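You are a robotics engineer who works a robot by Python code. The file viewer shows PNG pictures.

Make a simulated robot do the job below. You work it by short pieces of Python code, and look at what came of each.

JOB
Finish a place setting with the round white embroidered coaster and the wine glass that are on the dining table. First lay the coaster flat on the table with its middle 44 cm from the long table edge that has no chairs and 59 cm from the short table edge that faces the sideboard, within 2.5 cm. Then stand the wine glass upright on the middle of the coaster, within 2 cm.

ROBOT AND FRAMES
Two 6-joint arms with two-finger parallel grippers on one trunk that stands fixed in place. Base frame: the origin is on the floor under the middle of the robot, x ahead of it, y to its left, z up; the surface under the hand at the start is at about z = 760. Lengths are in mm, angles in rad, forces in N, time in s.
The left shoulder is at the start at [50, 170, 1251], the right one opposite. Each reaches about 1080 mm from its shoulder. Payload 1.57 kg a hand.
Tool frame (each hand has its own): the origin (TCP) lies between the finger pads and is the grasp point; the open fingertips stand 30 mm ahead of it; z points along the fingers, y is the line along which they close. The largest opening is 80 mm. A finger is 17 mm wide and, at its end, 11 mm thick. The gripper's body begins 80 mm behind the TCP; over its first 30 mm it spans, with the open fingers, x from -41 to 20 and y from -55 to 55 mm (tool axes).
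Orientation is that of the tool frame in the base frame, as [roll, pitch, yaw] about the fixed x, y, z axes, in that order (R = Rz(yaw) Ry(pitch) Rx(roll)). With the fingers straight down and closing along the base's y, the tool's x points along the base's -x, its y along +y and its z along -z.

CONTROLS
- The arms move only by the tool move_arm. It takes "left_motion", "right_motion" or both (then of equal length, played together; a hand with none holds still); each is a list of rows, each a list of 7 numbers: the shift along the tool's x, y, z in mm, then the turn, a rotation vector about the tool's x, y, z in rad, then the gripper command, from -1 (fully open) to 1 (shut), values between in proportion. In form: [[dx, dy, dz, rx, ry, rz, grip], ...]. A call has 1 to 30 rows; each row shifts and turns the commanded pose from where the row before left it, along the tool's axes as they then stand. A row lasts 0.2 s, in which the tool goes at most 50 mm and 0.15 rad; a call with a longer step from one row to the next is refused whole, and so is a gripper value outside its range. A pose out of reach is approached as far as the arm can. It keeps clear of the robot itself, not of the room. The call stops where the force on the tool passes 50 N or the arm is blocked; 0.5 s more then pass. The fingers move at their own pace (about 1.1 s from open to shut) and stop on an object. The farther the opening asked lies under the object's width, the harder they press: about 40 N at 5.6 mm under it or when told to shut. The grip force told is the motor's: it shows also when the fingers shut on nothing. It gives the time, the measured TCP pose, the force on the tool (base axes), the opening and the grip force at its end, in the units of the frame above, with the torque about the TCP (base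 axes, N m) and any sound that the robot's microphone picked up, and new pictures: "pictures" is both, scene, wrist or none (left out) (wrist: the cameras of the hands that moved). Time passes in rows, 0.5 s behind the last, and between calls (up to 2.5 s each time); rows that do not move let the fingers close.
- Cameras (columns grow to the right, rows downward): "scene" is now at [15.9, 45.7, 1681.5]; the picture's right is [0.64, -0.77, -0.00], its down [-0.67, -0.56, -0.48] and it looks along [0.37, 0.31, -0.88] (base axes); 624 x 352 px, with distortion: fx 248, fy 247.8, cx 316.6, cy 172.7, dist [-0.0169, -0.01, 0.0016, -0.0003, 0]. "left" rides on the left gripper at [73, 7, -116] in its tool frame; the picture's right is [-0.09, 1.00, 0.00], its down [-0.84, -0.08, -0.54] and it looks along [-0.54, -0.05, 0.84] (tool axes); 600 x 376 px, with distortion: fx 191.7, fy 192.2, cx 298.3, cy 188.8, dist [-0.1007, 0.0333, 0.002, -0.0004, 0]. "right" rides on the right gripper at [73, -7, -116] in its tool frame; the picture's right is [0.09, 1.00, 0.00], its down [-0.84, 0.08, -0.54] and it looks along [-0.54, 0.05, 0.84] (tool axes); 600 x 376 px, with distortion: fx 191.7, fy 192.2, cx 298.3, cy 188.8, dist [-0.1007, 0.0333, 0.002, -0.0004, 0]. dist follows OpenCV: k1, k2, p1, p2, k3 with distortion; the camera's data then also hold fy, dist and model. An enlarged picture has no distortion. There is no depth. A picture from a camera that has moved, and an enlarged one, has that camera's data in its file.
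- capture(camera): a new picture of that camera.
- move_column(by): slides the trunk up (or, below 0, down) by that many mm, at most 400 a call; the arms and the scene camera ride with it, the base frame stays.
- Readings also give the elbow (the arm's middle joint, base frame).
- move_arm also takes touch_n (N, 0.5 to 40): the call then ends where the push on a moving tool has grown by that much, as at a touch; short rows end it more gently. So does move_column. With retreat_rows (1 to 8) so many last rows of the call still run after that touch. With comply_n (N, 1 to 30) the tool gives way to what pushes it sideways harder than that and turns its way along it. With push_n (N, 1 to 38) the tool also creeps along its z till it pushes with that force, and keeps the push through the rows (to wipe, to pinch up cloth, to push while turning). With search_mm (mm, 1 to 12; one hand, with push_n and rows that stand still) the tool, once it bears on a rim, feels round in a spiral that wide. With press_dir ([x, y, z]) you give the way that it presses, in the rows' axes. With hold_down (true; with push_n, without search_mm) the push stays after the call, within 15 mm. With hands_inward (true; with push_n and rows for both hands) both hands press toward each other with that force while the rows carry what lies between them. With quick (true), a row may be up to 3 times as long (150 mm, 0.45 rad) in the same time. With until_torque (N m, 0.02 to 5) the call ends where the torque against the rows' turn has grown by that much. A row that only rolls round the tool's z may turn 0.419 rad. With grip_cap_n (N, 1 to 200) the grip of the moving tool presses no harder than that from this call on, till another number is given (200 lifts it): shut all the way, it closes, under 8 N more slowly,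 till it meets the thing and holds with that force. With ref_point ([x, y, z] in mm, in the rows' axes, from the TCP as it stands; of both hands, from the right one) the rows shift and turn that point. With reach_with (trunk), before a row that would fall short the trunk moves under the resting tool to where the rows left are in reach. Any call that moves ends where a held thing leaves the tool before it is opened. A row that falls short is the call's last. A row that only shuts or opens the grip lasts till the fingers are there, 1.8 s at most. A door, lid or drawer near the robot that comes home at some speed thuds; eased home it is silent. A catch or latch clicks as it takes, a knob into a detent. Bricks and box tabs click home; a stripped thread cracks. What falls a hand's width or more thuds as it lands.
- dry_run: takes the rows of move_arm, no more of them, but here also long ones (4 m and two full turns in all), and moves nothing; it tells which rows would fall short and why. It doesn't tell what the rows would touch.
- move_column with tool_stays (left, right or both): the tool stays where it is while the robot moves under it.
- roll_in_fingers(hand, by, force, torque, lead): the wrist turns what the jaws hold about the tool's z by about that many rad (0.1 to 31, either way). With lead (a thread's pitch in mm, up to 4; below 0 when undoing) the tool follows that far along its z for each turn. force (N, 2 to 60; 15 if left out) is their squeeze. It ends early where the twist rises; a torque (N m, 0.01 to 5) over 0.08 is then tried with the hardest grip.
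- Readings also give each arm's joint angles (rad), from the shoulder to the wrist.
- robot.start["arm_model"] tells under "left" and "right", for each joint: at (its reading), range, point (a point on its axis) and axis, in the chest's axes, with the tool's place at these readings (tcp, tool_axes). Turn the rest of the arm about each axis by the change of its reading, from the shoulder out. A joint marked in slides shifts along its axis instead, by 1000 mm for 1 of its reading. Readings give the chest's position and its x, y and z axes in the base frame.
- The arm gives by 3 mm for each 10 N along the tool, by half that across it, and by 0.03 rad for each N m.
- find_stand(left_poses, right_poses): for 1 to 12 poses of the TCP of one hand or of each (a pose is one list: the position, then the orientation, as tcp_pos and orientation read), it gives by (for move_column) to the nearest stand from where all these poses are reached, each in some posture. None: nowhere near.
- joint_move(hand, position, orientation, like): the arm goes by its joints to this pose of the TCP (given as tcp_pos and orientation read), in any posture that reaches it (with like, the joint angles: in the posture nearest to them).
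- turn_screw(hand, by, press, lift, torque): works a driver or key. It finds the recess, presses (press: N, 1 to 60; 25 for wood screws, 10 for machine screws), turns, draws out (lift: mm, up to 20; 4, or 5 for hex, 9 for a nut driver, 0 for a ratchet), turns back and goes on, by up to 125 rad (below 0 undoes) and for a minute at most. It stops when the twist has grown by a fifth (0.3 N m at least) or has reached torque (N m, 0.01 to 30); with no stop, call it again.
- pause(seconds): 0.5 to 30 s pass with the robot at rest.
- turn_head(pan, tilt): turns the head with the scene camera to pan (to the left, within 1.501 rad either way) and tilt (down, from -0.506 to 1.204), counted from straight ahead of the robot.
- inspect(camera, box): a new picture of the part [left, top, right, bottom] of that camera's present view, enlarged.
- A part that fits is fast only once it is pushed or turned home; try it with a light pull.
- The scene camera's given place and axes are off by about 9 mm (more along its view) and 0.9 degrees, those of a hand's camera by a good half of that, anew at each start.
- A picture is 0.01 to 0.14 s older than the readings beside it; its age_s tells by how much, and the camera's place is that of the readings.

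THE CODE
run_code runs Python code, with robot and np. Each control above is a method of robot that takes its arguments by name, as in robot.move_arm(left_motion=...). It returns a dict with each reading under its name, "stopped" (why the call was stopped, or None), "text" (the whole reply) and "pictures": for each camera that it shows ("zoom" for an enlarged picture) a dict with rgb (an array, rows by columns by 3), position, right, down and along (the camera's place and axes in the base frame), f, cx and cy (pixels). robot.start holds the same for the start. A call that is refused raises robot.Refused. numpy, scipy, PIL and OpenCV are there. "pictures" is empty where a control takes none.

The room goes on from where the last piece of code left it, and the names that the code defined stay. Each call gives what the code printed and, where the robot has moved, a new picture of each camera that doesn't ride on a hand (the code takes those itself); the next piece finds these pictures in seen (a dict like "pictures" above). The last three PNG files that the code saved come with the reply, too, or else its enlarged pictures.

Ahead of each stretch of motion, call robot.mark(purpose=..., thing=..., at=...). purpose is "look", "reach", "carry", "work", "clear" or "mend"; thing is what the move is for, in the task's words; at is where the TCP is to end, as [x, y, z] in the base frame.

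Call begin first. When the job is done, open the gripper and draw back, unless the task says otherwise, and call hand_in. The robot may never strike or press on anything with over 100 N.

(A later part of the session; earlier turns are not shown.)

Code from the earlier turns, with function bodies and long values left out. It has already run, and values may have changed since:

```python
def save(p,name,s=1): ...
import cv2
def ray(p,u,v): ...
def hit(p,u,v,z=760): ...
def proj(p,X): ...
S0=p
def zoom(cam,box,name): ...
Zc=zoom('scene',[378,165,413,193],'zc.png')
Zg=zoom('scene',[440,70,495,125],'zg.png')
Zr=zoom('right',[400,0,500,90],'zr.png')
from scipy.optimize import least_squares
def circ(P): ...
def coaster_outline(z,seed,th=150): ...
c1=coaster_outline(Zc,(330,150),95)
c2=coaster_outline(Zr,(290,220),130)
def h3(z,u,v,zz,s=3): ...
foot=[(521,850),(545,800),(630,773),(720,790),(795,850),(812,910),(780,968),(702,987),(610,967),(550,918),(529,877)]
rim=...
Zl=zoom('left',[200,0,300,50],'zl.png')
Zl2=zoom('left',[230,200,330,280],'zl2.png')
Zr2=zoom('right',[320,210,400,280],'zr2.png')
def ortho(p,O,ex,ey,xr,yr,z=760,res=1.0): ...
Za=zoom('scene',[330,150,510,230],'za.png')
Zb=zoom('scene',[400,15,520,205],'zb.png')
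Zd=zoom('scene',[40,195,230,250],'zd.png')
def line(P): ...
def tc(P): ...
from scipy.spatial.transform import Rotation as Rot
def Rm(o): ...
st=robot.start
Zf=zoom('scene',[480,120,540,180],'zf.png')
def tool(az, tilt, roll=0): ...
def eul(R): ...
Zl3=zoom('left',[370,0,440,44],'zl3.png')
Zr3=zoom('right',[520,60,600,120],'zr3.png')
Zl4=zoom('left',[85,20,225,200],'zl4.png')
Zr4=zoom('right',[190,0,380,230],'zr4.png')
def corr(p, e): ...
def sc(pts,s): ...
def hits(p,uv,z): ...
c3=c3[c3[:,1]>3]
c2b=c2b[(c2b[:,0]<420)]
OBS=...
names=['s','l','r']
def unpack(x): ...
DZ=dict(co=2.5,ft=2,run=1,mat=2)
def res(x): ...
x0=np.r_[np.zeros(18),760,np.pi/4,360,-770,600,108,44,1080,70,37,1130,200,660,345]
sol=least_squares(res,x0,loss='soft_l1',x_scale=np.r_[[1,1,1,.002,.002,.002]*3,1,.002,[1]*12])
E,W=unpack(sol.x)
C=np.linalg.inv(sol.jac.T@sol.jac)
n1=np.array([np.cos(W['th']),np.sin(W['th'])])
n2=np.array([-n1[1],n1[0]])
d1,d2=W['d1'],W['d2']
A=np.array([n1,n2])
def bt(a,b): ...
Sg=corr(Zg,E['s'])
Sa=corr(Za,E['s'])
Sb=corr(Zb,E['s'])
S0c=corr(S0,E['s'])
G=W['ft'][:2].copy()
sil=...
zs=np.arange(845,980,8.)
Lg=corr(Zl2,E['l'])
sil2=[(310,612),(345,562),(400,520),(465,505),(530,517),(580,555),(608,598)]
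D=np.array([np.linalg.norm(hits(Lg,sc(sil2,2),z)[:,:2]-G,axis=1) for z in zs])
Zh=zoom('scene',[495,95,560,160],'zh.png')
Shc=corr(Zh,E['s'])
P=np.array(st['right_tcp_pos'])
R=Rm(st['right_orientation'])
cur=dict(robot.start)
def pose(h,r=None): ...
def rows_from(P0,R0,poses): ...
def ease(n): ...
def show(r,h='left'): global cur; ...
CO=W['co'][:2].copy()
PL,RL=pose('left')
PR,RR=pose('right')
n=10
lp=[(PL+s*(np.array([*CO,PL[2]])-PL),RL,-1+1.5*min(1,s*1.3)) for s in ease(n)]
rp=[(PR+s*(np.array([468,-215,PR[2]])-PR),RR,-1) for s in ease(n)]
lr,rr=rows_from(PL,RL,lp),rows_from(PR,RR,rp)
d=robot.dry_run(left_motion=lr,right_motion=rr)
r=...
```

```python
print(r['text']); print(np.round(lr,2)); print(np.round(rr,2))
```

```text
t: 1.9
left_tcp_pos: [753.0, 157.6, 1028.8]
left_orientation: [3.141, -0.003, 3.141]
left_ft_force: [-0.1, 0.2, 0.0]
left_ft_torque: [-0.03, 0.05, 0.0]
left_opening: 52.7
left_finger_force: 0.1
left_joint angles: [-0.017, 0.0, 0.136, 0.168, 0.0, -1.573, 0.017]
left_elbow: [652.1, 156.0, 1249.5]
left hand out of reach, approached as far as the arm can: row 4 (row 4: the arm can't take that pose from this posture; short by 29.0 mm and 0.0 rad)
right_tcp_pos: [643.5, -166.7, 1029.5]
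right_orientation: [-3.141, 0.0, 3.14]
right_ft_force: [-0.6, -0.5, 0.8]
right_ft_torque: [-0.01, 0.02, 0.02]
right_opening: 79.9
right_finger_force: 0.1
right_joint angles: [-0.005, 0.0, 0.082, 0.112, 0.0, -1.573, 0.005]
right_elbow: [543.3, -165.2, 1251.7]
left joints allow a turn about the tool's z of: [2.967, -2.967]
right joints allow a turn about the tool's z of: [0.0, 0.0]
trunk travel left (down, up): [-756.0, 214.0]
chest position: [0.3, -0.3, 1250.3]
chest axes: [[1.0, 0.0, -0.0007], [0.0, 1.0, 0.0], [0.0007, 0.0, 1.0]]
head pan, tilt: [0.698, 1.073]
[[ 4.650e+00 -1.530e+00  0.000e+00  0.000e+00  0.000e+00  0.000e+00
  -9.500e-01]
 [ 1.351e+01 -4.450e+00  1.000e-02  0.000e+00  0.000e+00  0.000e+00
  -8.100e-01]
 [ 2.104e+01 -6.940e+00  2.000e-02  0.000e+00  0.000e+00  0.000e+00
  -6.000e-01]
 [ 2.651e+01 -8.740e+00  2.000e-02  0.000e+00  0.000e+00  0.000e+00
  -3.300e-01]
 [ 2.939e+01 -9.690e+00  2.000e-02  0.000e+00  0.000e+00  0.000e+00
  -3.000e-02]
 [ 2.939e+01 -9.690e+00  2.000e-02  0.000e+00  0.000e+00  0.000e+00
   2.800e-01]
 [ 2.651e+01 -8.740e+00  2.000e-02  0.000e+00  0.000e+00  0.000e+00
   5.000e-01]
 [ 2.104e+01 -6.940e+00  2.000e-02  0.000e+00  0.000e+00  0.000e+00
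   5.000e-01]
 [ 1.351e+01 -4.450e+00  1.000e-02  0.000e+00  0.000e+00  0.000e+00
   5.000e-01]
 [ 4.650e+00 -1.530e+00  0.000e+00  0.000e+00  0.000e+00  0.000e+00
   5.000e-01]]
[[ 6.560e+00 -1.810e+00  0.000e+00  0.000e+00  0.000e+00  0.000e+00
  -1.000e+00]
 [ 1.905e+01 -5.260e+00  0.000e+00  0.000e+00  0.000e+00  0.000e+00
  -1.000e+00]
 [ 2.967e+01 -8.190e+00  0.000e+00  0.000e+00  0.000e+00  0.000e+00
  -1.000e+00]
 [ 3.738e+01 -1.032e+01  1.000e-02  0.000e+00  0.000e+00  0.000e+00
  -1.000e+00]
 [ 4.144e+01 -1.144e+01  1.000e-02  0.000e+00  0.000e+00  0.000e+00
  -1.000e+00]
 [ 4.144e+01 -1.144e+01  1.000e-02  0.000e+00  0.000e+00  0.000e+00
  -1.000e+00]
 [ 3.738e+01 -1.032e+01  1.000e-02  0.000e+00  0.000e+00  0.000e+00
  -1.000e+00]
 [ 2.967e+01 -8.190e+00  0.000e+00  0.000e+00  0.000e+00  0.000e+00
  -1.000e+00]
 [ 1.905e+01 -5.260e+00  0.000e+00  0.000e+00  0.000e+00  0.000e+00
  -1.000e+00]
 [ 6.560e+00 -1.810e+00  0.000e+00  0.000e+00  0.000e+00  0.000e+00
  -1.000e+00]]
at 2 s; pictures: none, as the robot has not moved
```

```python
for h in ('left','right'):
    for dz in (-5,-3,-2,-1.5,-1,-.5,0,.5,1,1.5,2,3,5,10):
        t=robot.dry_run(**{h+'_motion':[[0,0,dz,0,0,0,-1]]})['text']; t2=robot.dry_run(**{h+'_motion':[[25,-8,dz,0,0,0,-1]]})['text']
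        import re
        f=lambda t: 'ok' if 'every row' in t else re.search(r'short by [^;)]*',t).group(0)
        print(h,dz,f(t),'|',f(t2))
```

```text
left -5 short by 5.0 mm and 0.0 rad | short by 25.0 mm and 0.0 rad
left -3 short by 3.0 mm and 0.0 rad | short by 18.0 mm and 0.0 rad
left -2 ok | short by 9.0 mm and 0.0 rad
left -1.5 ok | ok
left -1 ok | ok
left -0.5 ok | ok
left 0 ok | ok
left 0.5 ok | ok
left 1 ok | ok
left 1.5 ok | ok
left 2 ok | ok
left 3 ok | ok
left 5 short by 5.0 mm and 0.0 rad | short by 10.0 mm and 0.0 rad
left 10 short by 9.0 mm and 0.0 rad | short by 20.0 mm and 0.0 rad
right -5 short by 4.0 mm and 0.0 rad | short by 10.0 mm and 0.0 rad
right -3 ok | ok
right -2 ok | ok
right -1.5 ok | ok
right -1 ok | ok
right -0.5 ok | ok
right 0 ok | ok
right 0.5 ok | ok
right 1 ok | ok
right 1.5 ok | ok
right 2 ok | short by 9.0 mm and 0.0 rad
right 3 short by 4.0 mm and 0.0 rad | short by 18.0 mm and 0.0 rad
right 5 short by 6.0 mm and 0.0 rad | short by 27.0 mm and 0.0 rad
right 10 short by 11.0 mm and 0.0 rad | short by 28.0 mm and 0.0 rad
at 2 s; pictures: scene
```

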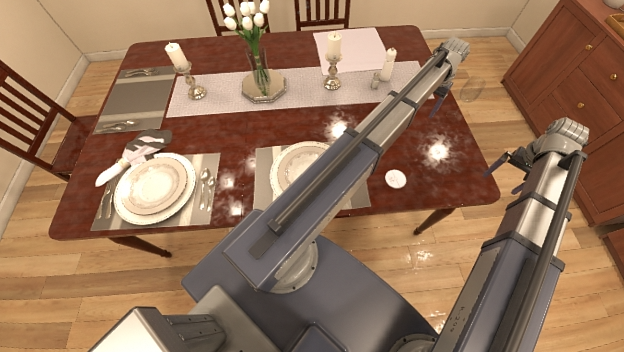

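```python
def okrun(**k): return 'every row' in robot.dry_run(**k)['text']
def band(h,pre,step,lo=-6,hi=6,d=.5):
    good=[dz for dz in np.arange(lo,hi+.01,d) if okrun(**{h+'_motion':pre+[[step[0],step[1],float(dz),0,0,0,-1]]})]
    return (min(good),max(good)) if good else None
PL,RL=pose('left'); PR,RR=pose('right')
dl=np.array([-(CO[0]-PL[0]),CO[1]-PL[1]]); dr=np.array([-(468-PR[0]),-215-PR[1]])
b={}
for h,dd in (('left',dl),('right',dr)):
    b0=band(h,[],dd/np.linalg.norm(dd)*20); b1=band(h,[],dd); b[h]=(np.mean(b0),np.mean(b1)); print(h,b0,b1)
def level_rows(dd,z0,z1,n,g):
    s=np.r_[0,ease(n)]; z=z0+(z1-z0)*s; z[0]=0
    return [[float(dd[0]*(s[i+1]-s[i])),float(dd[1]*(s[i+1]-s[i])),float(z[i+1]-z[i]),0,0,0,g] for i in range(n)]
lr=level_rows(dl,*b['left'],9,0.5); rr=level_rows(dr,*b['right'],9,-1)
if okrun(left_motion=lr,right_motion=rr):
    r=robot.move_arm(left_motion=lr,right_motion=rr,pictures='wrist'); cur=r; print(r['text'])
    L1=r['pictures']['left']; save(L1,'l1.png',2)
```

```text
left (np.float64(-1.5), np.float64(3.0)) (np.float64(-3.5), np.float64(1.0))
right (np.float64(-3.0), np.float64(1.5)) (np.float64(-2.5), np.float64(2.0))
t: 4.6
left_tcp_pos: [606.4, 107.7, 1029.0]
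left_orientation: [3.141, -0.003, 3.141]
left_ft_force: [0.3, -0.6, -0.3]
left_ft_torque: [-0.02, 0.04, -0.02]
left_opening: 19.4
left_finger_force: 0.1
left_joint angles: [-0.112, 0.0, 0.065, 0.094, 0.0, -1.574, 0.112]
left_elbow: [506.5, 119.6, 1251.4]
right_tcp_pos: [466.0, -216.3, 1030.2]
right_orientation: [-3.141, 0.0, 3.14]
right_ft_force: [-0.2, 0.4, -0.3]
right_ft_torque: [0.0, 0.0, 0.0]
right_opening: 79.9
right_finger_force: 0.2
right_joint angles: [0.112, 0.0, 0.002, 0.017, 0.0, -1.573, -0.112]
right_elbow: [367.0, -208.2, 1250.9]
left joints allow a turn about the tool's z of: [2.967, -2.793]
right joints allow a turn about the tool's z of: [2.967, -2.793]
trunk travel left (down, up): [-756.0, 214.0]
chest position: [-0.4, -0.8, 1250.3]
chest axes: [[1.0, 0.0, -0.0002], [0.0, 1.0, 0.0001], [0.0002, -0.0001, 1.0]]
head pan, tilt: [0.698, 1.073]
at 5 s; pictures: scene, l1.png
```

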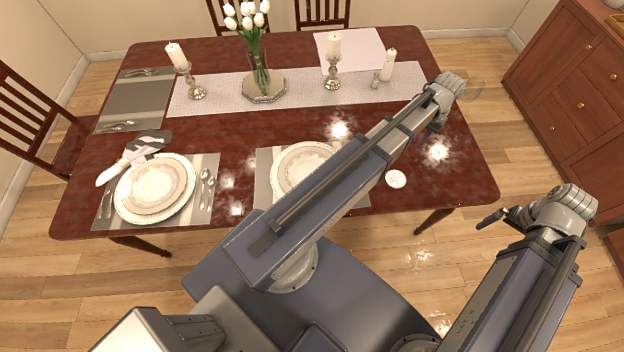

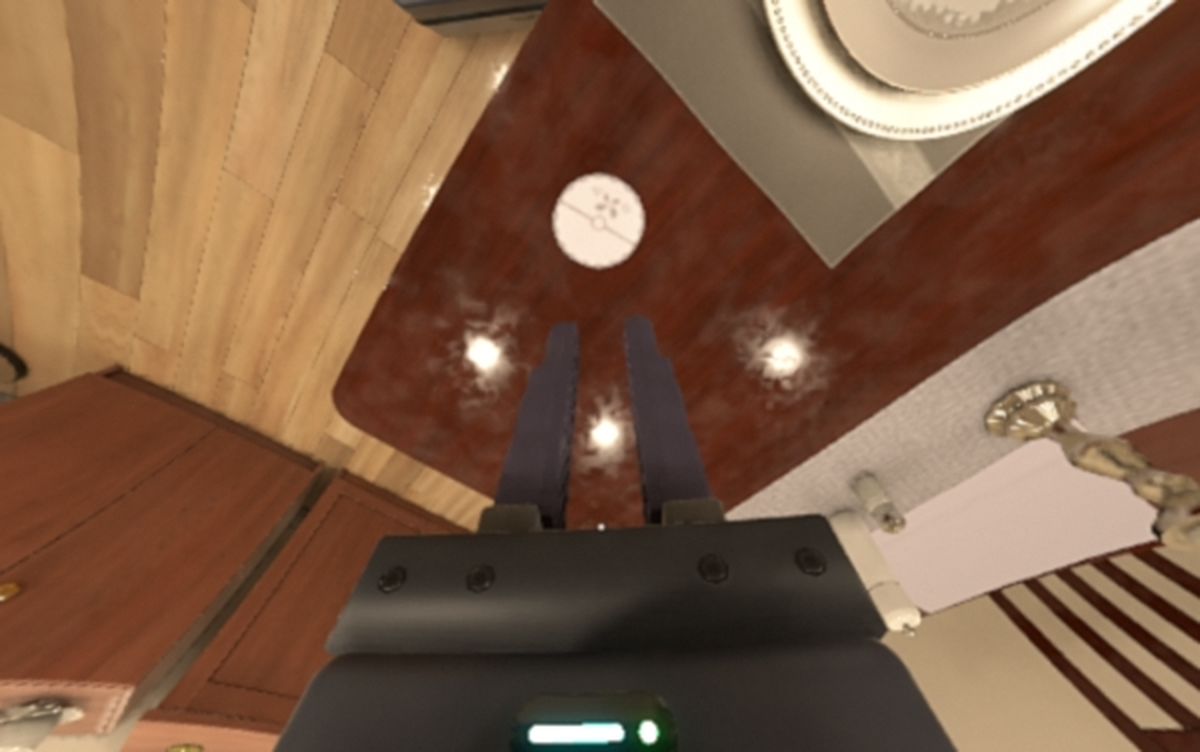

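```python
Z1=zoom('left',[260,75,340,145],'z1.png')
c=coaster_outline(Z1,(300,220),130); q=corr(Z1,E['l'])
cc=circ(hits(q,c[::10],762.2)); print(cc)
OBS.append(('l',Z1,'circ','co',c[::40]))
print('mat',hits(corr(L1,E['l']),sc([(832,267)],2),761.7),W['mat'])
if np.linalg.norm(cc[0][:2]-np.array(cur['left_tcp_pos'][:2]))<8:
    r=robot.move_column(by=-224); cur=r; print(r['text'])
    L2=robot.capture(camera='left')['pictures']['left']; save(L2,'l2.png',2)
```

```text
z1.png (377, 600, 3) {'position': array([ 532. ,  114.5, 1146. ]), 'right': array([ 0.0927,  0.9957, -0.0013]), 'down': array([ 0.8387, -0.0774,  0.539 ]), 'along': array([ 0.5366, -0.0511, -0.8423]), 'f': 969.8, 'cx': 290.8, 'cy': 598.9, 'age_s': 0.042}
(array([603.1, 105.9,  43.9]), np.float64(0.24))
mat [[664.14502228 346.85663373 761.7       ]] [667.67381732 349.90133576]
t: 7.7
left_tcp_pos: [605.2, 107.3, 806.7]
left_orientation: [3.141, -0.003, 3.141]
left_ft_force: [0.1, 1.2, -0.5]
left_ft_torque: [0.02, 0.0, 0.04]
left_opening: 19.4
left_finger_force: 0.1
left_joint angles: [-0.112, 0.0, 0.065, 0.094, 0.0, -1.574, 0.112]
left_elbow: [503.6, 117.2, 1026.9]
right_tcp_pos: [464.8, -216.2, 806.5]
right_orientation: [-3.141, 0.0, 3.14]
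right_ft_force: [0.2, 0.3, -0.1]
right_ft_torque: [0.0, 0.02, 0.0]
right_opening: 79.9
right_finger_force: 0.1
right_joint angles: [0.11, 0.0, 0.002, 0.016, 0.0, -1.571, -0.11]
right_elbow: [366.4, -205.0, 1026.8]
trunk travel left (down, up): [-532.0, 438.0]
chest position: [1.3, -0.4, 1026.4]
chest axes: [[1.0, 0.0, -0.0002], [0.0, 1.0, 0.0001], [0.0002, -0.0001, 1.0]]
head pan, tilt: [0.698, 1.073]
at 8 s; pictures: scene, z1.png, l2.png
```

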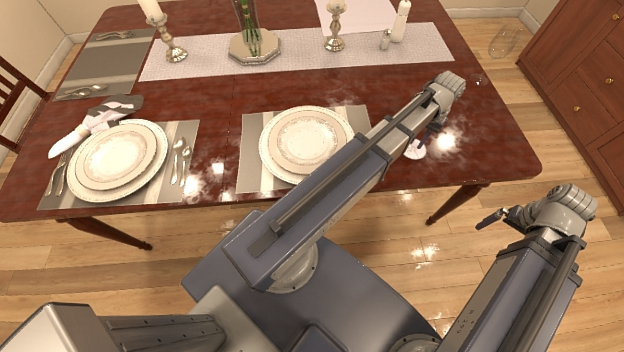

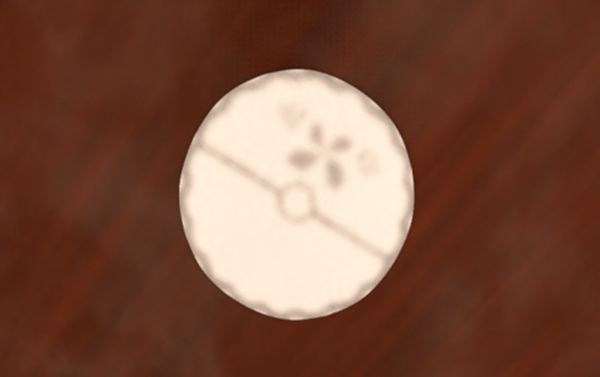

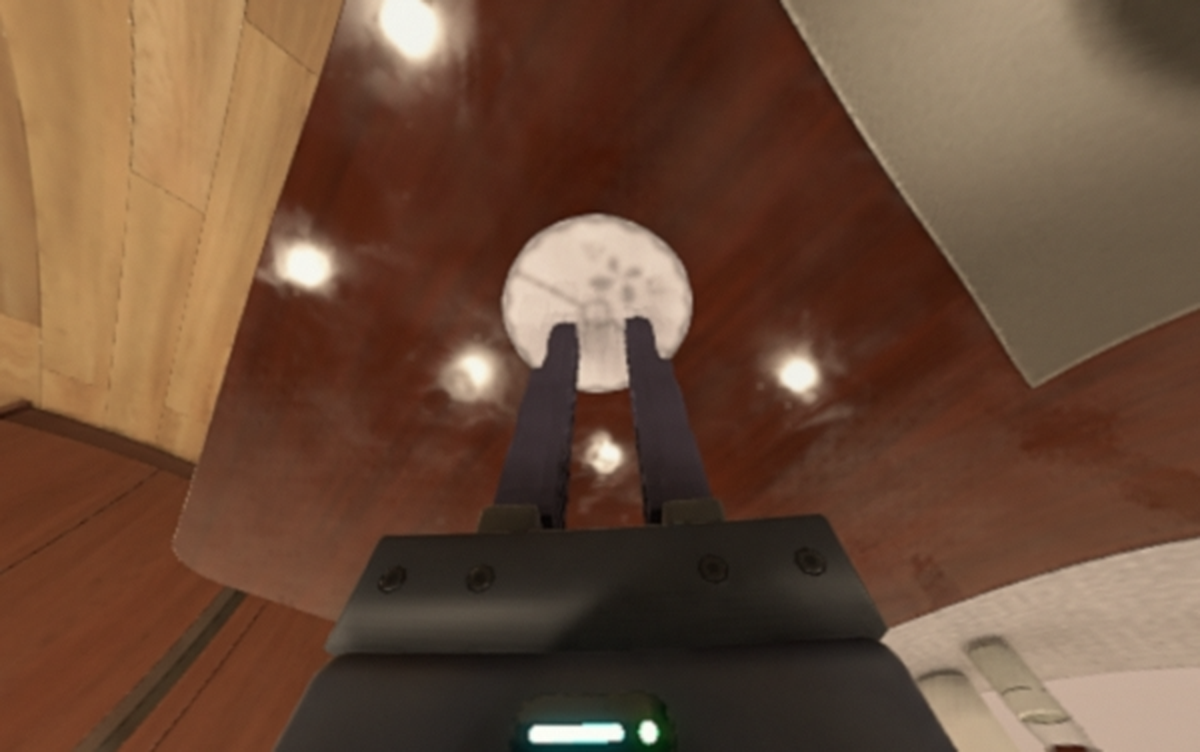

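```python
Z2=zoom('left',[235,95,360,205],'z2.png')
q=corr(Z2,E['l']); c=coaster_outline(Z2,(300,120),120); c=c[c[:,1]<230]
print(circ(hits(q,c[::10],762.2)))
print('mat',hits(corr(L2,E['l']),sc([(1035,387)],2),761.7))
r=robot.move_column(by=-20,touch_n=3); cur=r; print(r['text'])
L3=robot.capture(camera='left')['pictures']['left']; save(L3,'l3.png',2)
```

```text
z2.png (377, 600, 3) {'position': array([533.5, 113.8, 922.4]), 'right': array([ 9.190e-02,  9.957e-01, -3.000e-04]), 'down': array([ 0.8395, -0.0772,  0.5379]), 'along': array([ 0.5356, -0.0496, -0.8431]), 'f': 636.3, 'cx': 302.5, 'cy': 322.2, 'age_s': 0.037}
(array([602.5, 105.7,  43.1]), np.float64(7.85))
mat [[665.60010649 346.93968743 761.7       ]]
t: 9.4
left_tcp_pos: [605.4, 107.5, 791.6]
left_orientation: [3.141, -0.001, 3.141]
left_ft_force: [-0.8, 1.5, 29.1]
left_ft_torque: [-0.01, -0.01, 0.01]
left_opening: 19.4
left_finger_force: 0.0
left_joint angles: [-0.112, 0.0, 0.065, 0.094, 0.0, -1.574, 0.112]
left_elbow: [507.7, 119.5, 1012.4]
right_tcp_pos: [466.7, -217.2, 792.1]
right_orientation: [-3.141, 0.002, 3.14]
right_ft_force: [0.0, -1.1, 0.8]
right_ft_torque: [0.02, -0.02, -0.02]
right_opening: 79.9
right_finger_force: 0.0
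right_joint angles: [0.112, 0.0, 0.002, 0.017, 0.0, -1.571, -0.112]
right_elbow: [370.6, -203.6, 1014.6]
trunk travel left (down, up): [-515.0, 455.0]
chest position: [-0.5, 0.5, 1010.9]
chest axes: [[1.0, 0.0, 0.0008], [0.0, 1.0, 0.0002], [-0.0008, -0.0002, 1.0]]
head pan, tilt: [0.698, 1.073]
stopped: the force on the tool changed by as much as was asked; the commanded pose is now the measured one
at 9 s; pictures: scene, z2.png, l3.png
```

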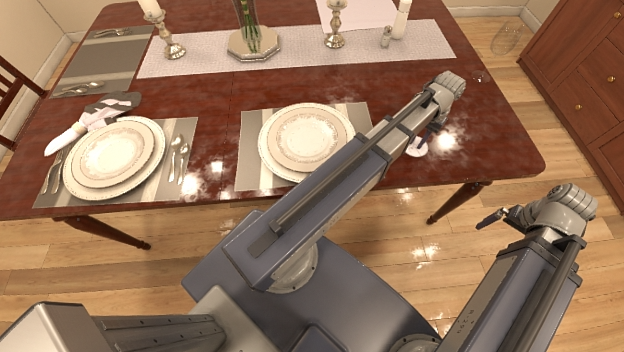

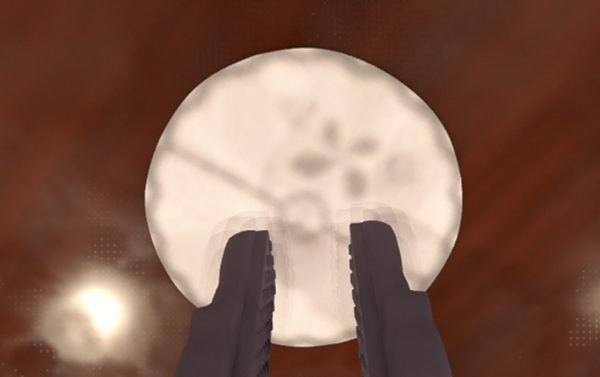

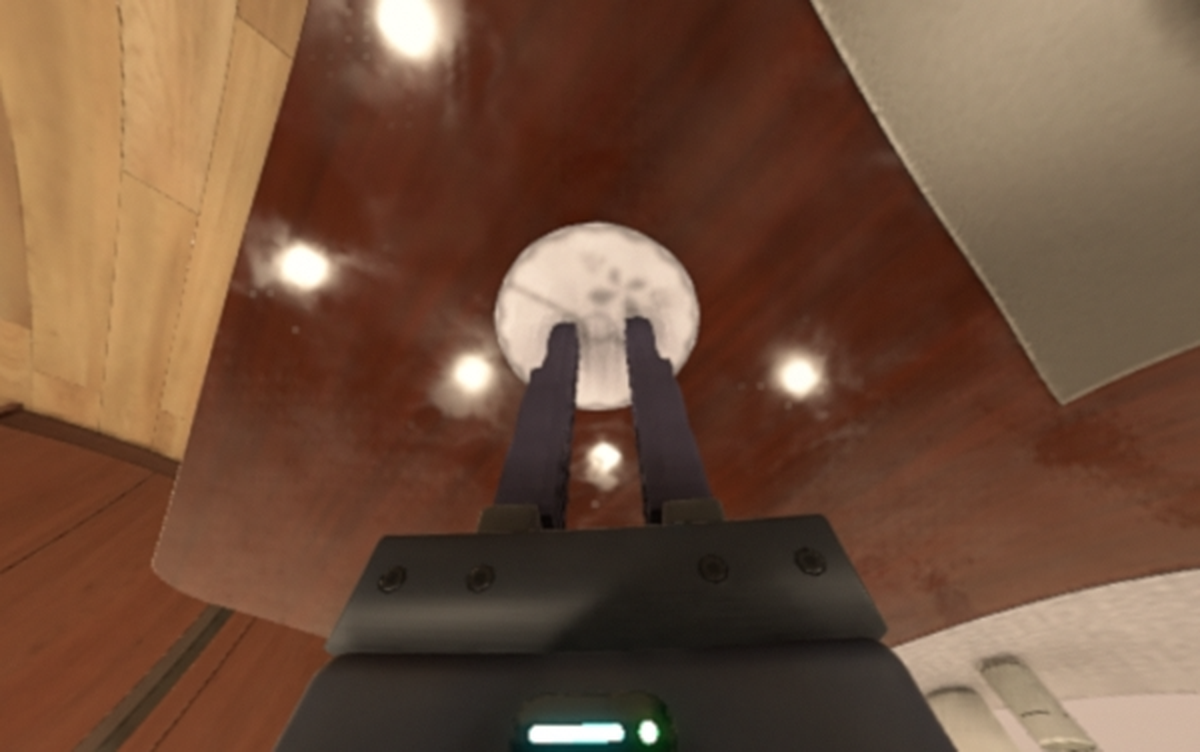

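```python
robot.mark(purpose='carry',thing='coaster',at=[*map(float,bt(440,590)),792])
r=robot.move_column(by=1.5); cur=r; print(r['text'])
```

```text
t: 10.1
left_tcp_pos: [605.4, 107.5, 791.6]
left_orientation: [3.141, -0.001, 3.141]
left_ft_force: [-1.3, 0.4, 24.5]
left_ft_torque: [-0.03, 0.02, 0.02]
left_opening: 19.4
left_finger_force: 0.1
left_joint angles: [-0.11, 0.0, 0.065, 0.096, 0.0, -1.574, 0.11]
left_elbow: [508.1, 116.5, 1014.1]
right_tcp_pos: [465.5, -216.4, 789.9]
right_orientation: [-3.141, 0.002, 3.14]
right_ft_force: [0.0, -0.5, -0.3]
right_ft_torque: [0.02, -0.03, -0.01]
right_opening: 79.9
right_finger_force: 0.1
right_joint angles: [0.11, 0.0, 0.002, 0.017, 0.0, -1.573, -0.11]
right_elbow: [367.1, -204.2, 1014.5]
trunk travel left (down, up): [-517.0, 453.0]
chest position: [-2.6, -0.9, 1010.8]
chest axes: [[1.0, 0.0, 0.0013], [0.0, 1.0, 0.0003], [-0.0013, -0.0003, 1.0]]
head pan, tilt: [0.698, 1.073]
at 10 s; pictures: scene
```

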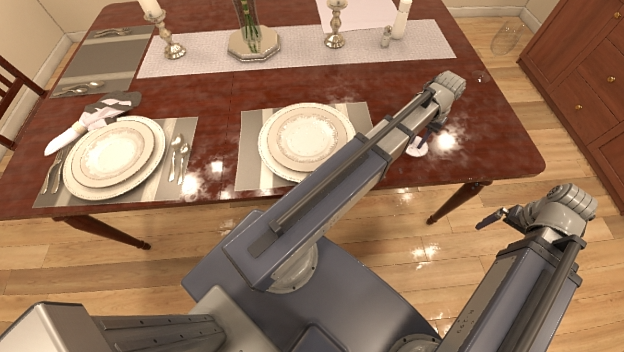

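```python
r=robot.move_column(by=1.0); cur=r; print(r['text'])
```

```text
t: 10.7
left_tcp_pos: [605.9, 107.5, 791.7]
left_orientation: [-3.141, -0.005, -3.14]
left_ft_force: [-1.5, 0.7, 6.6]
left_ft_torque: [0.02, 0.03, -0.02]
left_opening: 19.4
left_finger_force: 0.1
left_joint angles: [-0.112, 0.0, 0.065, 0.094, 0.0, -1.576, 0.112]
left_elbow: [508.0, 119.9, 1013.5]
right_tcp_pos: [467.4, -216.6, 791.1]
right_orientation: [-3.141, 0.002, 3.14]
right_ft_force: [0.2, -0.2, 0.0]
right_ft_torque: [0.04, 0.0, 0.02]
right_opening: 79.9
right_finger_force: 0.1
right_joint angles: [0.11, 0.0, 0.002, 0.017, 0.0, -1.573, -0.11]
right_elbow: [369.8, -205.7, 1012.7]
trunk travel left (down, up): [-518.0, 452.0]
chest position: [-0.7, -0.1, 1012.0]
chest axes: [[1.0, 0.0, 0.0003], [0.0, 1.0, 0.0002], [-0.0003, -0.0002, 1.0]]
head pan, tilt: [0.698, 1.073]
at 11 s; pictures: scene
```

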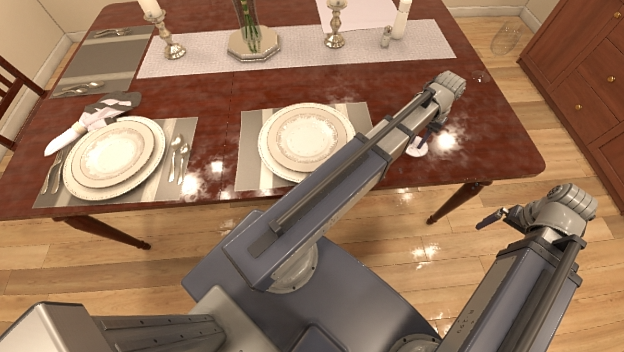

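```python
def band2(h,step,g,lo=-7,hi=7,d=.25):
    good=[dz for dz in np.arange(lo,hi+.01,d) if okrun(**{h+'_motion':[[float(step[0]),float(step[1]),float(dz),0,0,0,g]]})]
    return (min(good),max(good)) if good else None
s0=np.array([139.1,419.4]); Bz=np.array([s0,[390,440],[443,440],[440,590]])
t=np.linspace(0,1,400)[:,None]; path=(1-t)**3*Bz[0]+3*(1-t)**2*t*Bz[1]+3*(1-t)*t**2*Bz[2]+t**3*Bz[3]
dm=np.hypot(np.maximum(path[:,0]-354.4,0),np.maximum(546.7-path[:,1],0)); print('gap to mat',dm.min()-44)
Ls=np.r_[0,np.cumsum(np.linalg.norm(np.diff(path,axis=0),axis=1))]; print(Ls[-1])
def trap(n,k=4):
    v=np.ones(n); ramp=np.sin(np.pi/2*(np.arange(k)+.5)/k)**1.5; v[:k]=ramp; v[-k:]=ramp[::-1]; return np.cumsum(v)/v.sum()
ss=np.r_[0,trap(22)]*Ls[-1]
pts=np.stack([np.interp(ss,Ls,path[:,i]) for i in (0,1)],1)
db=np.array([bt(*p_)-bt(*s0) for p_ in pts]); dt_=db*[-1,1]
S=[dt_[3],dt_[12],dt_[-1]]; Bd=[band2('left',s_,.5) for s_ in S]; print(S,Bd)
co_=np.linalg.solve(np.c_[np.ones(3),np.array(S)],[np.mean(b_) for b_ in Bd]); print(co_)
```

```text
gap to mat 39.94814890020521
404.0657838237372
[array([-17.90723638,  20.93182559]), array([-137.98941934,  175.92831374]), array([-93.41585269, 333.04451424])] [(np.float64(-1.75), np.float64(3.0)), (np.float64(-3.0), np.float64(0.75)), (np.float64(-3.5), np.float64(1.0))]
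[ 0.87809449  0.00991553 -0.00360861]
at 11 s; pictures: scene
```

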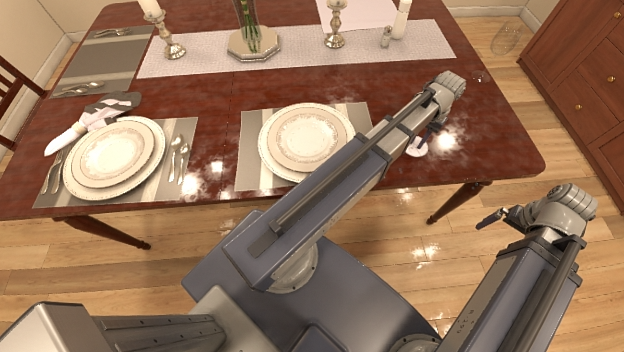

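```python
zz=co_[0]+dt_@co_[1:]; zz[0]=0
rows=[[float(dt_[i+1,0]-dt_[i,0]),float(dt_[i+1,1]-dt_[i,1]),float(zz[i+1]-zz[i]),0,0,0,.5] for i in range(len(dt_)-1)]
def margin(rows,h='left'):
    out=[]
    for e in np.arange(-3,3.1,.5):
        rr_=[list(x) for x in rows]; rr_[0][2]+=float(e)
        if okrun(**{h+'_motion':rr_}): out.append(e)
    return out
m=margin(rows); print(m)
if len(m)>=5 and 0 in m:
    r=robot.move_arm(left_motion=rows,pictures='wrist'); cur=r; print(r['text'])
    L4=r['pictures']['left']; save(L4,'l4.png',2)
```

```text
[]
at 11 s; pictures: scene
```

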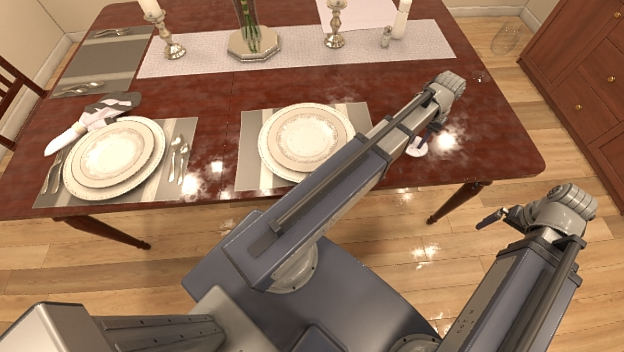

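```python
print(robot.dry_run(left_motion=rows)['text']); print(np.round(rows,1)[:,:3].tolist())
for i in (1,2,3,5,8,10,12,14,16,18,20,22): print(i,dt_[i].round(0),round(zz[i],2),band2('left',dt_[i],.5,d=.5))
```

```text
left hand would fall short: row 14 (row 14: the arm can't take that pose from this posture; short by 21.0 mm and 0.0 rad; another posture of the arm reaches the last pose; with reach_with the robot looks for a place from which the rows are in reach)
[[-1.2, 1.4, 0.9], [-5.9, 6.9, -0.1], [-10.8, 12.6, -0.2], [-13.8, 16.2, -0.2], [-14.2, 16.7, -0.2], [-14.1, 16.7, -0.2], [-14.0, 16.8, -0.2], [-13.8, 17.0, -0.2], [-13.5, 17.2, -0.2], [-13.1, 17.6, -0.2], [-12.3, 18.1, -0.2], [-11.2, 18.8, -0.2], [-9.2, 19.8, -0.2], [-5.9, 21.0, -0.1], [-0.8, 21.8, -0.1], [5.1, 21.2, -0.0], [9.7, 19.6, 0.0], [12.6, 17.9, 0.1], [13.9, 16.1, 0.1], [11.5, 12.0, 0.1], [6.4, 6.4, 0.0], [1.4, 1.3, 0.0]]
1 [-1.  1.] 0.86 (np.float64(-2.5), np.float64(3.0))
2 [-7.  8.] 0.78 (np.float64(-2.0), np.float64(2.5))
3 [-18.  21.] 0.62 (np.float64(-1.5), np.float64(3.0))
5 [-46.  54.] 0.23 (np.float64(-1.5), np.float64(3.0))
8 [-88. 104.] -0.37 (np.float64(-2.0), np.float64(2.0))
10 [-114.  139.] -0.76 (np.float64(-2.5), np.float64(2.0))
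12 [-138.  176.] -1.12 (np.float64(-3.0), np.float64(0.5))
14 [-153.  217.] -1.42 (np.float64(-3.5), np.float64(1.0))
16 [-149.  260.] -1.54 (np.float64(-3.5), np.float64(0.5))
18 [-127.  297.] -1.45 (np.float64(-3.5), np.float64(1.0))
20 [-101.  325.] -1.3 (np.float64(-3.5), np.float64(1.0))
22 [-93. 333.] -1.25 (np.float64(-3.5), np.float64(1.0))
at 11 s; pictures: scene
```

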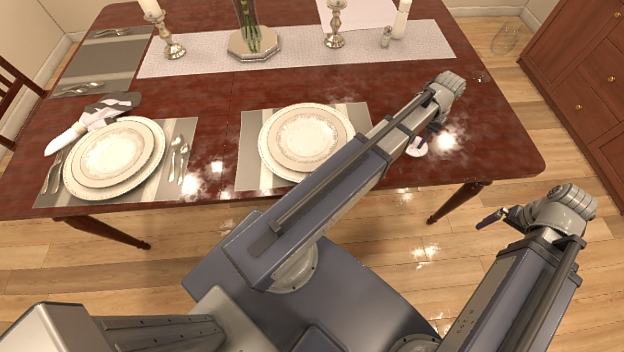

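```python
def slide_rows(n,Bz,k=4,off=0):
    path=(1-t)**3*Bz[0]+3*(1-t)**2*t*Bz[1]+3*(1-t)*t**2*Bz[2]+t**3*Bz[3]
    Ls=np.r_[0,np.cumsum(np.linalg.norm(np.diff(path,axis=0),axis=1))]
    ss=np.r_[0,trap(n,k)]*Ls[-1]
    pts=np.stack([np.interp(ss,Ls,path[:,i]) for i in (0,1)],1)
    d=np.array([bt(*p_)-bt(*s0) for p_ in pts])*[-1,1]
    z=co_[0]+d@co_[1:]+off; z[0]=0
    return [[float(d[i+1,0]-d[i,0]),float(d[i+1,1]-d[i,1]),float(z[i+1]-z[i]),0,0,0,.5] for i in range(n)]
for n in (14,16,18,20,22,24,26,30):
    for off in (-1,0,1):
        print(n,off,robot.dry_run(left_motion=slide_rows(n,Bz,off=off))['text'][:125])
```

```text
14 -1 left hand would fall short: row 13 (row 13: the arm can't take that pose from this posture; short by 17.0 mm and 0.0 rad; no 
14 0 every row is in reach
14 1 every row is in reach
16 -1 left hand would fall short: row 12 (row 12: the arm can't take that pose from this posture; short by 11.0 mm and 0.0 rad; no 
16 0 left hand would fall short: row 14 (row 14: the arm can't take that pose from this posture; short by 23.0 mm and 0.0 rad; ano
16 1 every row is in reach
18 -1 left hand would fall short: row 12 (row 12: the arm can't take that pose from this posture; short by 10.0 mm and 0.0 rad; no 
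18 0 left hand would fall short: row 14 (row 14: the arm can't take that pose from this posture; short by 26.0 mm and 0.0 rad; ano
18 1 left hand would fall short: row 16 (row 16: the arm can't take that pose from this posture; short by 22.0 mm and 0.0 rad; ano
20 -1 left hand would fall short: row 13 (row 13: the arm can't take that pose from this posture; short by 25.0 mm and 0.0 rad; no 
20 0 left hand would fall short: row 14 (row 14: the arm can't take that pose from this posture; short by 23.0 mm and 0.0 rad; ano
20 1 left hand would fall short: row 16 (row 16: the arm can't take that pose from this posture; short by 26.0 mm and 0.0 rad; ano
22 -1 left hand would fall short: row 13 (row 13: the arm can't take that pose from this posture; short by 22.0 mm and 0.0 rad; no 
22 0 left hand would fall short: row 14 (row 14: the arm can't take that pose from this posture; short by 21.0 mm and 0.0 rad; ano
22 1 left hand would fall short: row 16 (row 16: the arm can't take that pose from this posture; short by 23.0 mm and 0.0 rad; ano
24 -1 left hand would fall short: row 13 (row 13: the arm can't take that pose from this posture; short by 20.0 mm and 0.0 rad; no 
24 0 left hand would fall short: row 14 (row 14: the arm can't take that pose from this posture; short by 19.0 mm and 0.0 rad; ano
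24 1 left hand would fall short: row 16 (row 16: the arm can't take that pose from this posture; short by 11.0 mm and 0.0 rad; ano
26 -1 left hand would fall short: row 13 (row 13: the arm can't take that pose from this posture; short by 18.0 mm and 0.0 rad; no 
26 0 left hand would fall short: row 14 (row 14: the arm can't take that pose from this posture; short by 9.0 mm and 0.0 rad; no c
26 1 left hand would fall short: row 16 (row 16: the arm can't take that pose from this posture; short by 10.0 mm and 0.0 rad; ano
30 -1 left hand would fall short: row 14 (row 14: the arm can't take that pose from this posture; short by 8.0 mm and 0.0 rad; no c
30 0 left hand would fall short: row 16 (row 16: the arm can't take that pose from this posture; short by 9.0 mm and 0.0 rad; anot
30 1 every row is in reach
at 11 s; pictures: scene
```

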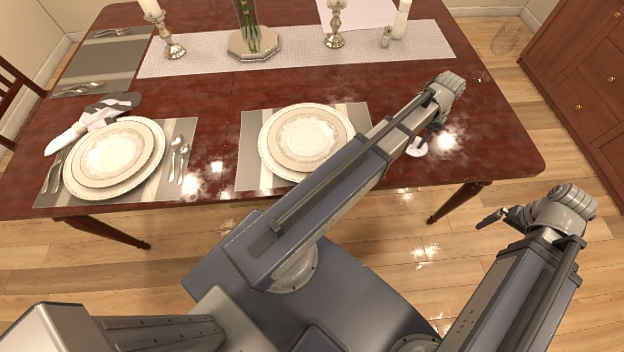

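```python
import time
def centre_rows(rows,h='left',dirs=None,lo=-4,hi=4,d=.5,verbose=True):
    out=[]; acc=0
    for i,row in enumerate(rows):
        u=np.array([0,0,1.]) if dirs is None else dirs[i]
        good=[]
        for e in np.arange(lo,hi+.01,d):
            rw=list(row); rw[:3]=[float(a) for a in np.array(row[:3])+e*u]
            if okrun(**{h+'_motion':out+[rw]}): good.append(e)
        if not good: print('none at',i+1); return out
        e=(min(good)+max(good))/2; acc+=e
        if verbose: print(i+1,min(good),max(good),len(good),'acc',acc)
        rw=list(row); rw[:3]=[float(a) for a in np.array(row[:3])+e*u]; out.append(rw)
    return out
t0=time.time()
base=[[x[0],x[1],0,0,0,0,.5] for x in slide_rows(20,Bz)]
rows=centre_rows(base); print(time.time()-t0)
```

```text
1 -2.5 3.0 12 acc 0.25
2 -2.0 2.5 10 acc 0.5
3 -3.0 1.5 10 acc -0.25
4 -2.0 2.5 10 acc 0.0
5 -3.0 1.5 10 acc -0.75
6 -2.5 2.0 10 acc -1.0
7 -2.0 2.5 10 acc -0.75
8 -1.5 3.0 10 acc 0.0
9 -3.0 1.5 10 acc -0.75
10 -1.5 3.0 10 acc 0.0
11 -2.5 2.0 10 acc -0.25
12 -1.5 3.0 10 acc 0.5
13 -2.0 2.5 10 acc 0.75
14 -1.0 3.5 10 acc 2.0
15 -2.5 2.0 10 acc 1.75
16 -1.0 3.5 10 acc 3.0
17 -2.5 2.0 10 acc 2.75
18 -2.5 2.0 10 acc 2.5
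19 -3.0 1.5 10 acc 1.75
20 -3.0 2.0 11 acc 1.25
102.55030226707458
at 11 s; pictures: scene
```

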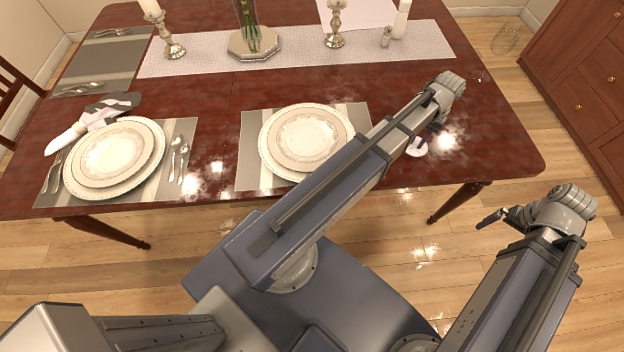

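```python
print(margin(rows)); print(margin(base))
def lastband(rs,h='left',lo=-5,hi=6,d=.5):
    good=[]
    for e in np.arange(lo,hi+.01,d):
        rw=[list(x) for x in rs]; rw[-1][2]+=float(e)
        if okrun(**{h+'_motion':rw}): good.append(e)
    return (min(good),max(good),len(good)) if good else None
for k in (1,2): print([lastband(base[:i]) for i in (5,8,12,14)])
```

```text
[np.float64(-2.0), np.float64(-1.5), np.float64(-1.0), np.float64(-0.5), np.float64(0.0), np.float64(0.5), np.float64(1.0), np.float64(1.5), np.float64(2.0), np.float64(2.5)]
[np.float64(0.5), np.float64(1.0)]
[(np.float64(-3.5), np.float64(1.0), 10), (np.float64(-2.5), np.float64(2.0), 10), (np.float64(-2.0), np.float64(2.5), 10), (np.float64(-0.5), np.float64(4.0), 10)]
[(np.float64(-3.5), np.float64(1.0), 10), (np.float64(-2.5), np.float64(2.0), 10), (np.float64(-2.0), np.float64(2.5), 10), (np.float64(-0.5), np.float64(4.0), 10)]
at 11 s; pictures: scene
```

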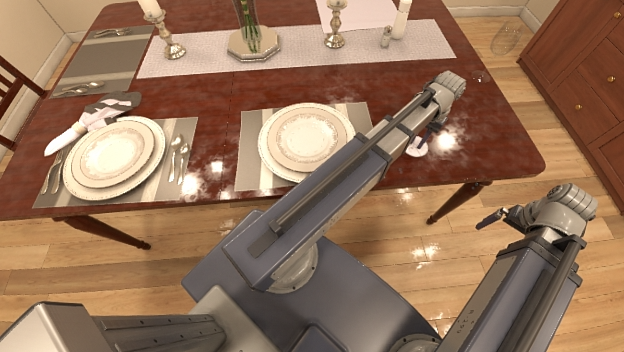

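```python
r=robot.move_arm(left_motion=rows,pictures='wrist'); cur=r; print(r['text'])
L4=r['pictures']['left']; save(L4,'l4.png',2)
```

```text
t: 13.9
left_tcp_pos: [760.7, 345.2, 791.7]
left_orientation: [-3.141, -0.003, -3.14]
left_ft_force: [0.2, 0.9, 1.0]
left_ft_torque: [0.02, -0.01, -0.01]
left_opening: 19.4
left_finger_force: 0.1
left_joint angles: [0.243, 0.0, 0.152, 0.18, 0.0, -1.574, -0.243]
left_elbow: [664.2, 319.2, 1012.7]
left hand out of reach, approached as far as the arm can: row 14 (row 14: the arm can't take that pose from this posture; short by 13.0 mm and 0.0 rad)
right_tcp_pos: [466.8, -216.9, 791.5]
right_orientation: [-3.141, 0.0, 3.14]
right_ft_force: [0.1, -0.2, 0.0]
right_ft_torque: [0.0, 0.0, 0.0]
right_opening: 79.9
right_finger_force: 0.1
right_joint angles: [0.112, 0.0, 0.002, 0.017, 0.0, -1.573, -0.112]
right_elbow: [370.1, -205.5, 1011.5]
left joints allow a turn about the tool's z of: [2.618, -3.142]
trunk travel left (down, up): [-518.0, 452.0]
chest position: [0.5, 0.3, 1011.2]
chest axes: [[1.0, 0.0, -0.0004], [0.0, 1.0, -0.0002], [0.0004, 0.0002, 1.0]]
head pan, tilt: [0.698, 1.073]
at 14 s; pictures: scene, l4.png
```

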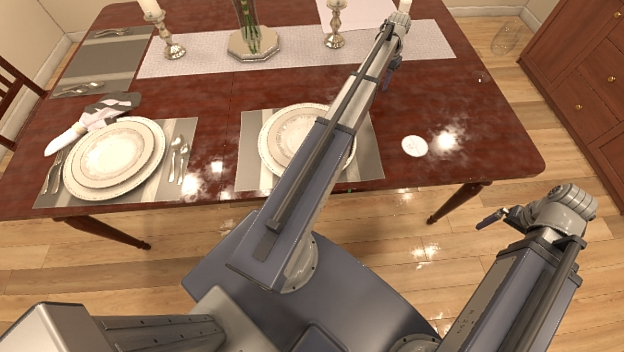

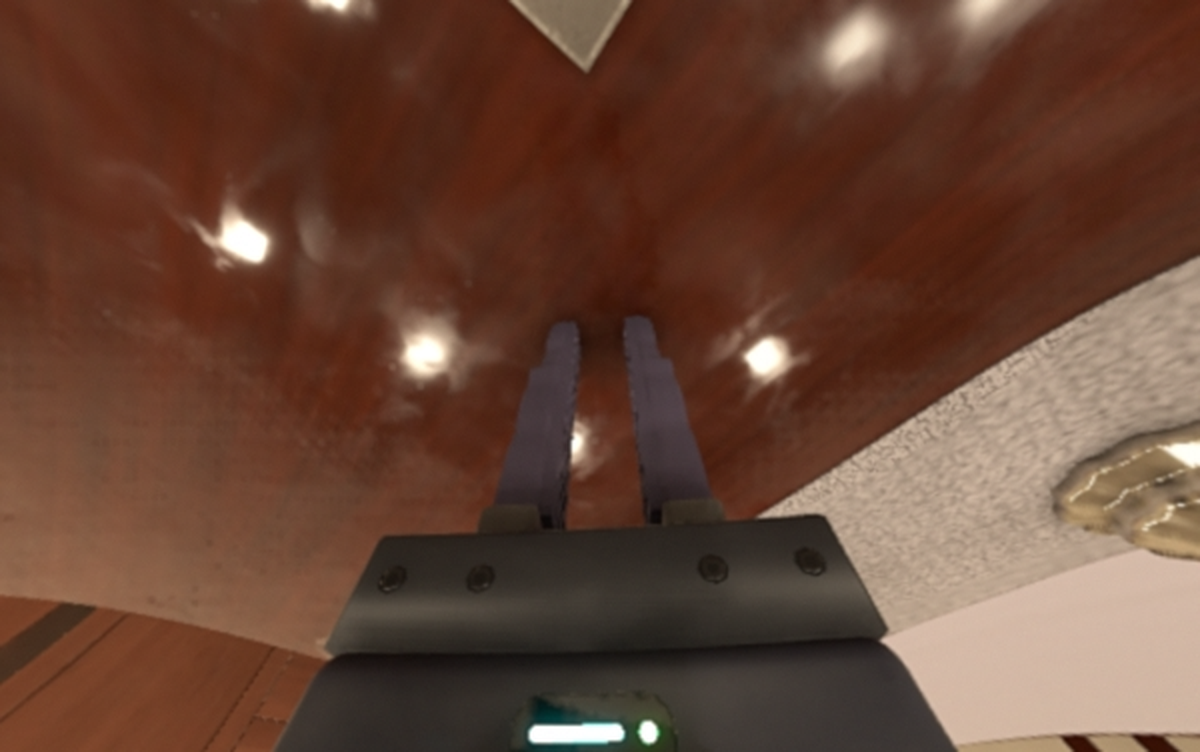

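```python
Z5=zoom('scene',[395,128,435,164],'z5.png')
c=coaster_outline(Z5,(312,175),110); q=corr(Z5,E['s']); print(circ(hits(q,c[::10],761.8)))
cum=np.cumsum(np.array(rows)[:,:3],0); print([(605.9-a,107.5+b_) for a,b_,_ in cum[11:15]])
print(robot.pause(seconds=0.5)['text'] if False else '')
PL,RL=pose('left')
for tl in (20,35,50,60):
    n=8; Rt=[tool(0,np.radians(tl)*s) for s in np.arange(1,n+1)/n]
    Wc=PL-220*RL[:,2]
    ps=[(Wc+np.array([-100*(i+1)/n,0,0])+220*R_[:,2],R_,.5) for i,R_ in enumerate(Rt)]
    rs=rows_from(PL,RL,ps); good=[]
    for e in np.arange(-14,14.1,1):
        u=Rt[-1].T@[0,0,e]
        if okrun(left_motion=rs+[[*map(float,u),0,0,0,.5]]): good.append(e)
    print(tl,okrun(left_motion=rs),good)
```

```text
z5.png (350, 624, 3) {'position': array([  15.1,   45.8, 1443.6]), 'right': array([ 6.423e-01, -7.665e-01, -2.000e-04]), 'down': array([-0.6737, -0.5644, -0.4771]), 'along': array([ 0.3656,  0.3065, -0.8788]), 'f': 2387.9, 'cx': -639.8, 'cy': 434.8, 'age_s': 0.028}
(array([607. , 108. ,  44.1]), np.float64(0.23))
[(np.float64(754.9310410800708), np.float64(308.26130051424303)), (np.float64(760.0298607381196), np.float64(332.209381687181)), (np.float64(758.132458413442), np.float64(356.5854208204134)), (np.float64(749.3436722636694), np.float64(379.43672933680114))]

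20 True [np.float64(-3.0), np.float64(-2.0), np.float64(-1.0), np.float64(0.0), np.float64(1.0), np.float64(2.0)]
35 True [np.float64(-3.0), np.float64(-2.0), np.float64(-1.0), np.float64(0.0), np.float64(1.0), np.float64(2.0)]
50 True [np.float64(-3.0), np.float64(-2.0), np.float64(-1.0), np.float64(0.0), np.float64(1.0), np.float64(2.0), np.float64(3.0)]
60 True [np.float64(-3.0), np.float64(-2.0), np.float64(-1.0), np.float64(0.0), np.float64(1.0), np.float64(2.0), np.float64(3.0)]
at 14 s; pictures: scene, z5.png
```

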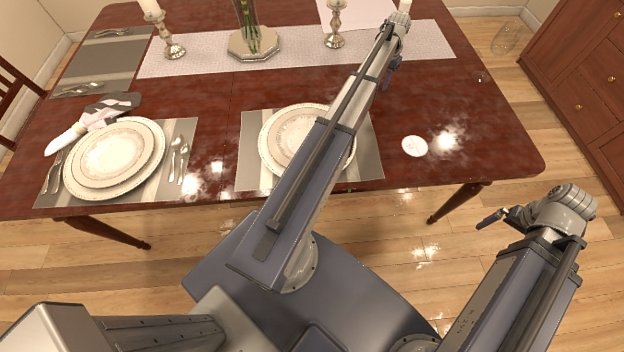

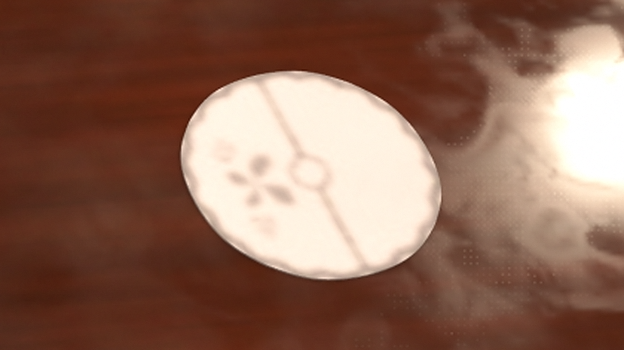

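```python
def edges(rs,u=(0,0,1),h='left',lo=-8,hi=8):
    u=np.array(u,float)
    def ok(e):
        rw=[list(x) for x in rs]; rw[-1][:3]=[float(a) for a in np.array(rw[-1][:3])+e*u]
        return okrun(**{h+'_motion':rw})
    s=next((e for e in (0,2,-2,4,-4) if ok(e)),None)
    if s is None: return None
    out=[]
    for far in (lo,hi):
        a,b_=s,far
        for _ in range(6):
            m_=(a+b_)/2
            if ok(m_): a=m_
            else: b_=m_
        out.append(a)
    return round(np.mean(out),2),round((out[1]-out[0])/2,2)
for name,row in (('still',[0,0,0,0,0,0,.5]),('x5',[5,0,0,0,0,0,.5]),('y-5',[0,-5,0,0,0,0,.5]),('x15',[15,0,0,0,0,0,.5]),('y-15',[0,-15,0,0,0,0,.5])):
    print(name,[edges([row]*k) for k in (1,2,3,4,6,8,11,14)])
```

```text
still [(np.float64(0.56), 2.94), (np.float64(0.44), 2.94), (np.float64(0.06), 2.94), (np.float64(0.31), 2.94), (np.float64(0.25), 2.88), (np.float64(0.44), 2.94), (np.float64(0.31), 2.94), (np.float64(0.81), 2.94)]
x5 [(np.float64(0.62), 2.5), (np.float64(0.88), 2.5), (np.float64(0.69), 2.44), (np.float64(0.81), 2.44), (np.float64(0.44), 2.44), (np.float64(0.88), 2.5), (np.float64(0.81), 2.44), (np.float64(2.0), 2.5)]
y-5 [(np.float64(0.62), 2.5), (np.float64(0.81), 2.44), (np.float64(0.69), 2.44), (np.float64(0.81), 2.44), (np.float64(0.44), 2.44), (np.float64(0.81), 2.44), (np.float64(0.81), 2.44), (np.float64(1.94), 2.44)]
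x15 [(np.float64(0.81), 2.44), (np.float64(1.06), 2.44), (np.float64(0.69), 2.44), (np.float64(0.81), 2.44), (np.float64(0.19), 2.44), (np.float64(0.81), 2.44), (np.float64(0.81), 2.44), (np.float64(2.44), 2.44)]
y-15 [(np.float64(0.81), 2.44), (np.float64(1.06), 2.44), (np.float64(0.69), 2.44), (np.float64(0.81), 2.44), (np.float64(0.19), 2.44), (np.float64(0.81), 2.44), (np.float64(0.69), 2.44), (np.float64(2.31), 2.44)]
at 14 s; pictures: scene
```

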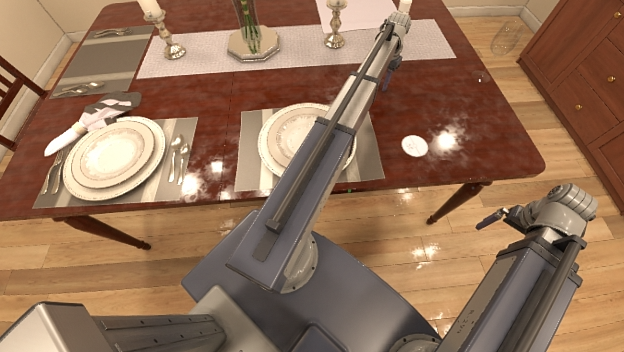

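```python
def shift_rows(rs,Rs_prev,dzs):
    out=[]
    for row,R_,dz in zip(rs,Rs_prev,dzs):
        out.append([*map(float,np.array(row[:3])+R_.T@[0,0,dz]),*row[3:]])
    return out
def zcentre(rs,Rend,g):
    still=[[0,0,0,0,0,0,g]]*3
    e=edges(rs+still,u=Rend.T@[0,0,1.]); return e
def centred(P0,R0,ps,g0):
    rs=rows_from(P0,R0,ps); Rp=[R0]+[p_[1] for p_ in ps[:-1]]
    e0=zcentre([],R0,g0)
    dz=np.zeros(len(rs)); dz[0]=e0[0]; rs=shift_rows(rs,Rp,dz)
    e1=zcentre(rs,ps[-1][1],ps[-1][2]); print('centre',e0,e1)
    if e1 is None: print(robot.dry_run(left_motion=rs)['text']); return rs
    w=np.array([np.linalg.norm(x[:3]) for x in rs]); rs=shift_rows(rs,Rp,e1[0]*w/w.sum())
    print(robot.dry_run(left_motion=rs)['text'][:200],'max step',max(np.linalg.norm(x[:3]) for x in rs).round(1),max(np.linalg.norm(x[3:6]) for x in rs).round(3))
    return rs
CO=np.array([605.5,107.0])
PL,_=pose('left'); R0_=tool(0,0); Wz=PL[2]+220
psi,th=np.radians(-45),np.radians(45)
Rp_=tool(psi,th); tipv=np.array([7.5,0,30])
Pend=np.array([*CO,0])-Rp_@tipv; Pend[2]=Wz-220*np.cos(th)
n=13; ps=[]
for s in trap(n,4):
    st_=np.sin(s*np.pi/2)*.5+s*.5
    R_=tool(psi*s,th*st_); xy=PL[:2]+s*(Pend[:2]-PL[:2]); ps.append((np.array([*xy,Wz-220*np.cos(th*st_)]),R_,.5))
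print([( (p_+R_@tipv).round(0).tolist()) for p_,R_,_ in ps])
rs=centred(PL,R0_,ps,.5)
```

```text
[[752.0, 343.0, 762.0], [746.0, 333.0, 762.0], [735.0, 315.0, 763.0], [721.0, 292.0, 767.0], [707.0, 267.0, 773.0], [692.0, 242.0, 781.0], [676.0, 216.0, 791.0], [660.0, 190.0, 801.0], [644.0, 165.0, 811.0], [627.0, 139.0, 820.0], [614.0, 120.0, 826.0], [607.0, 109.0, 829.0], [606.0, 107.0, 830.0]]
centre (np.float64(-0.06), 2.94) (np.float64(-1.81), 3.44)
every row is in reach max step 31.1 0.13
at 14 s; pictures: scene
```

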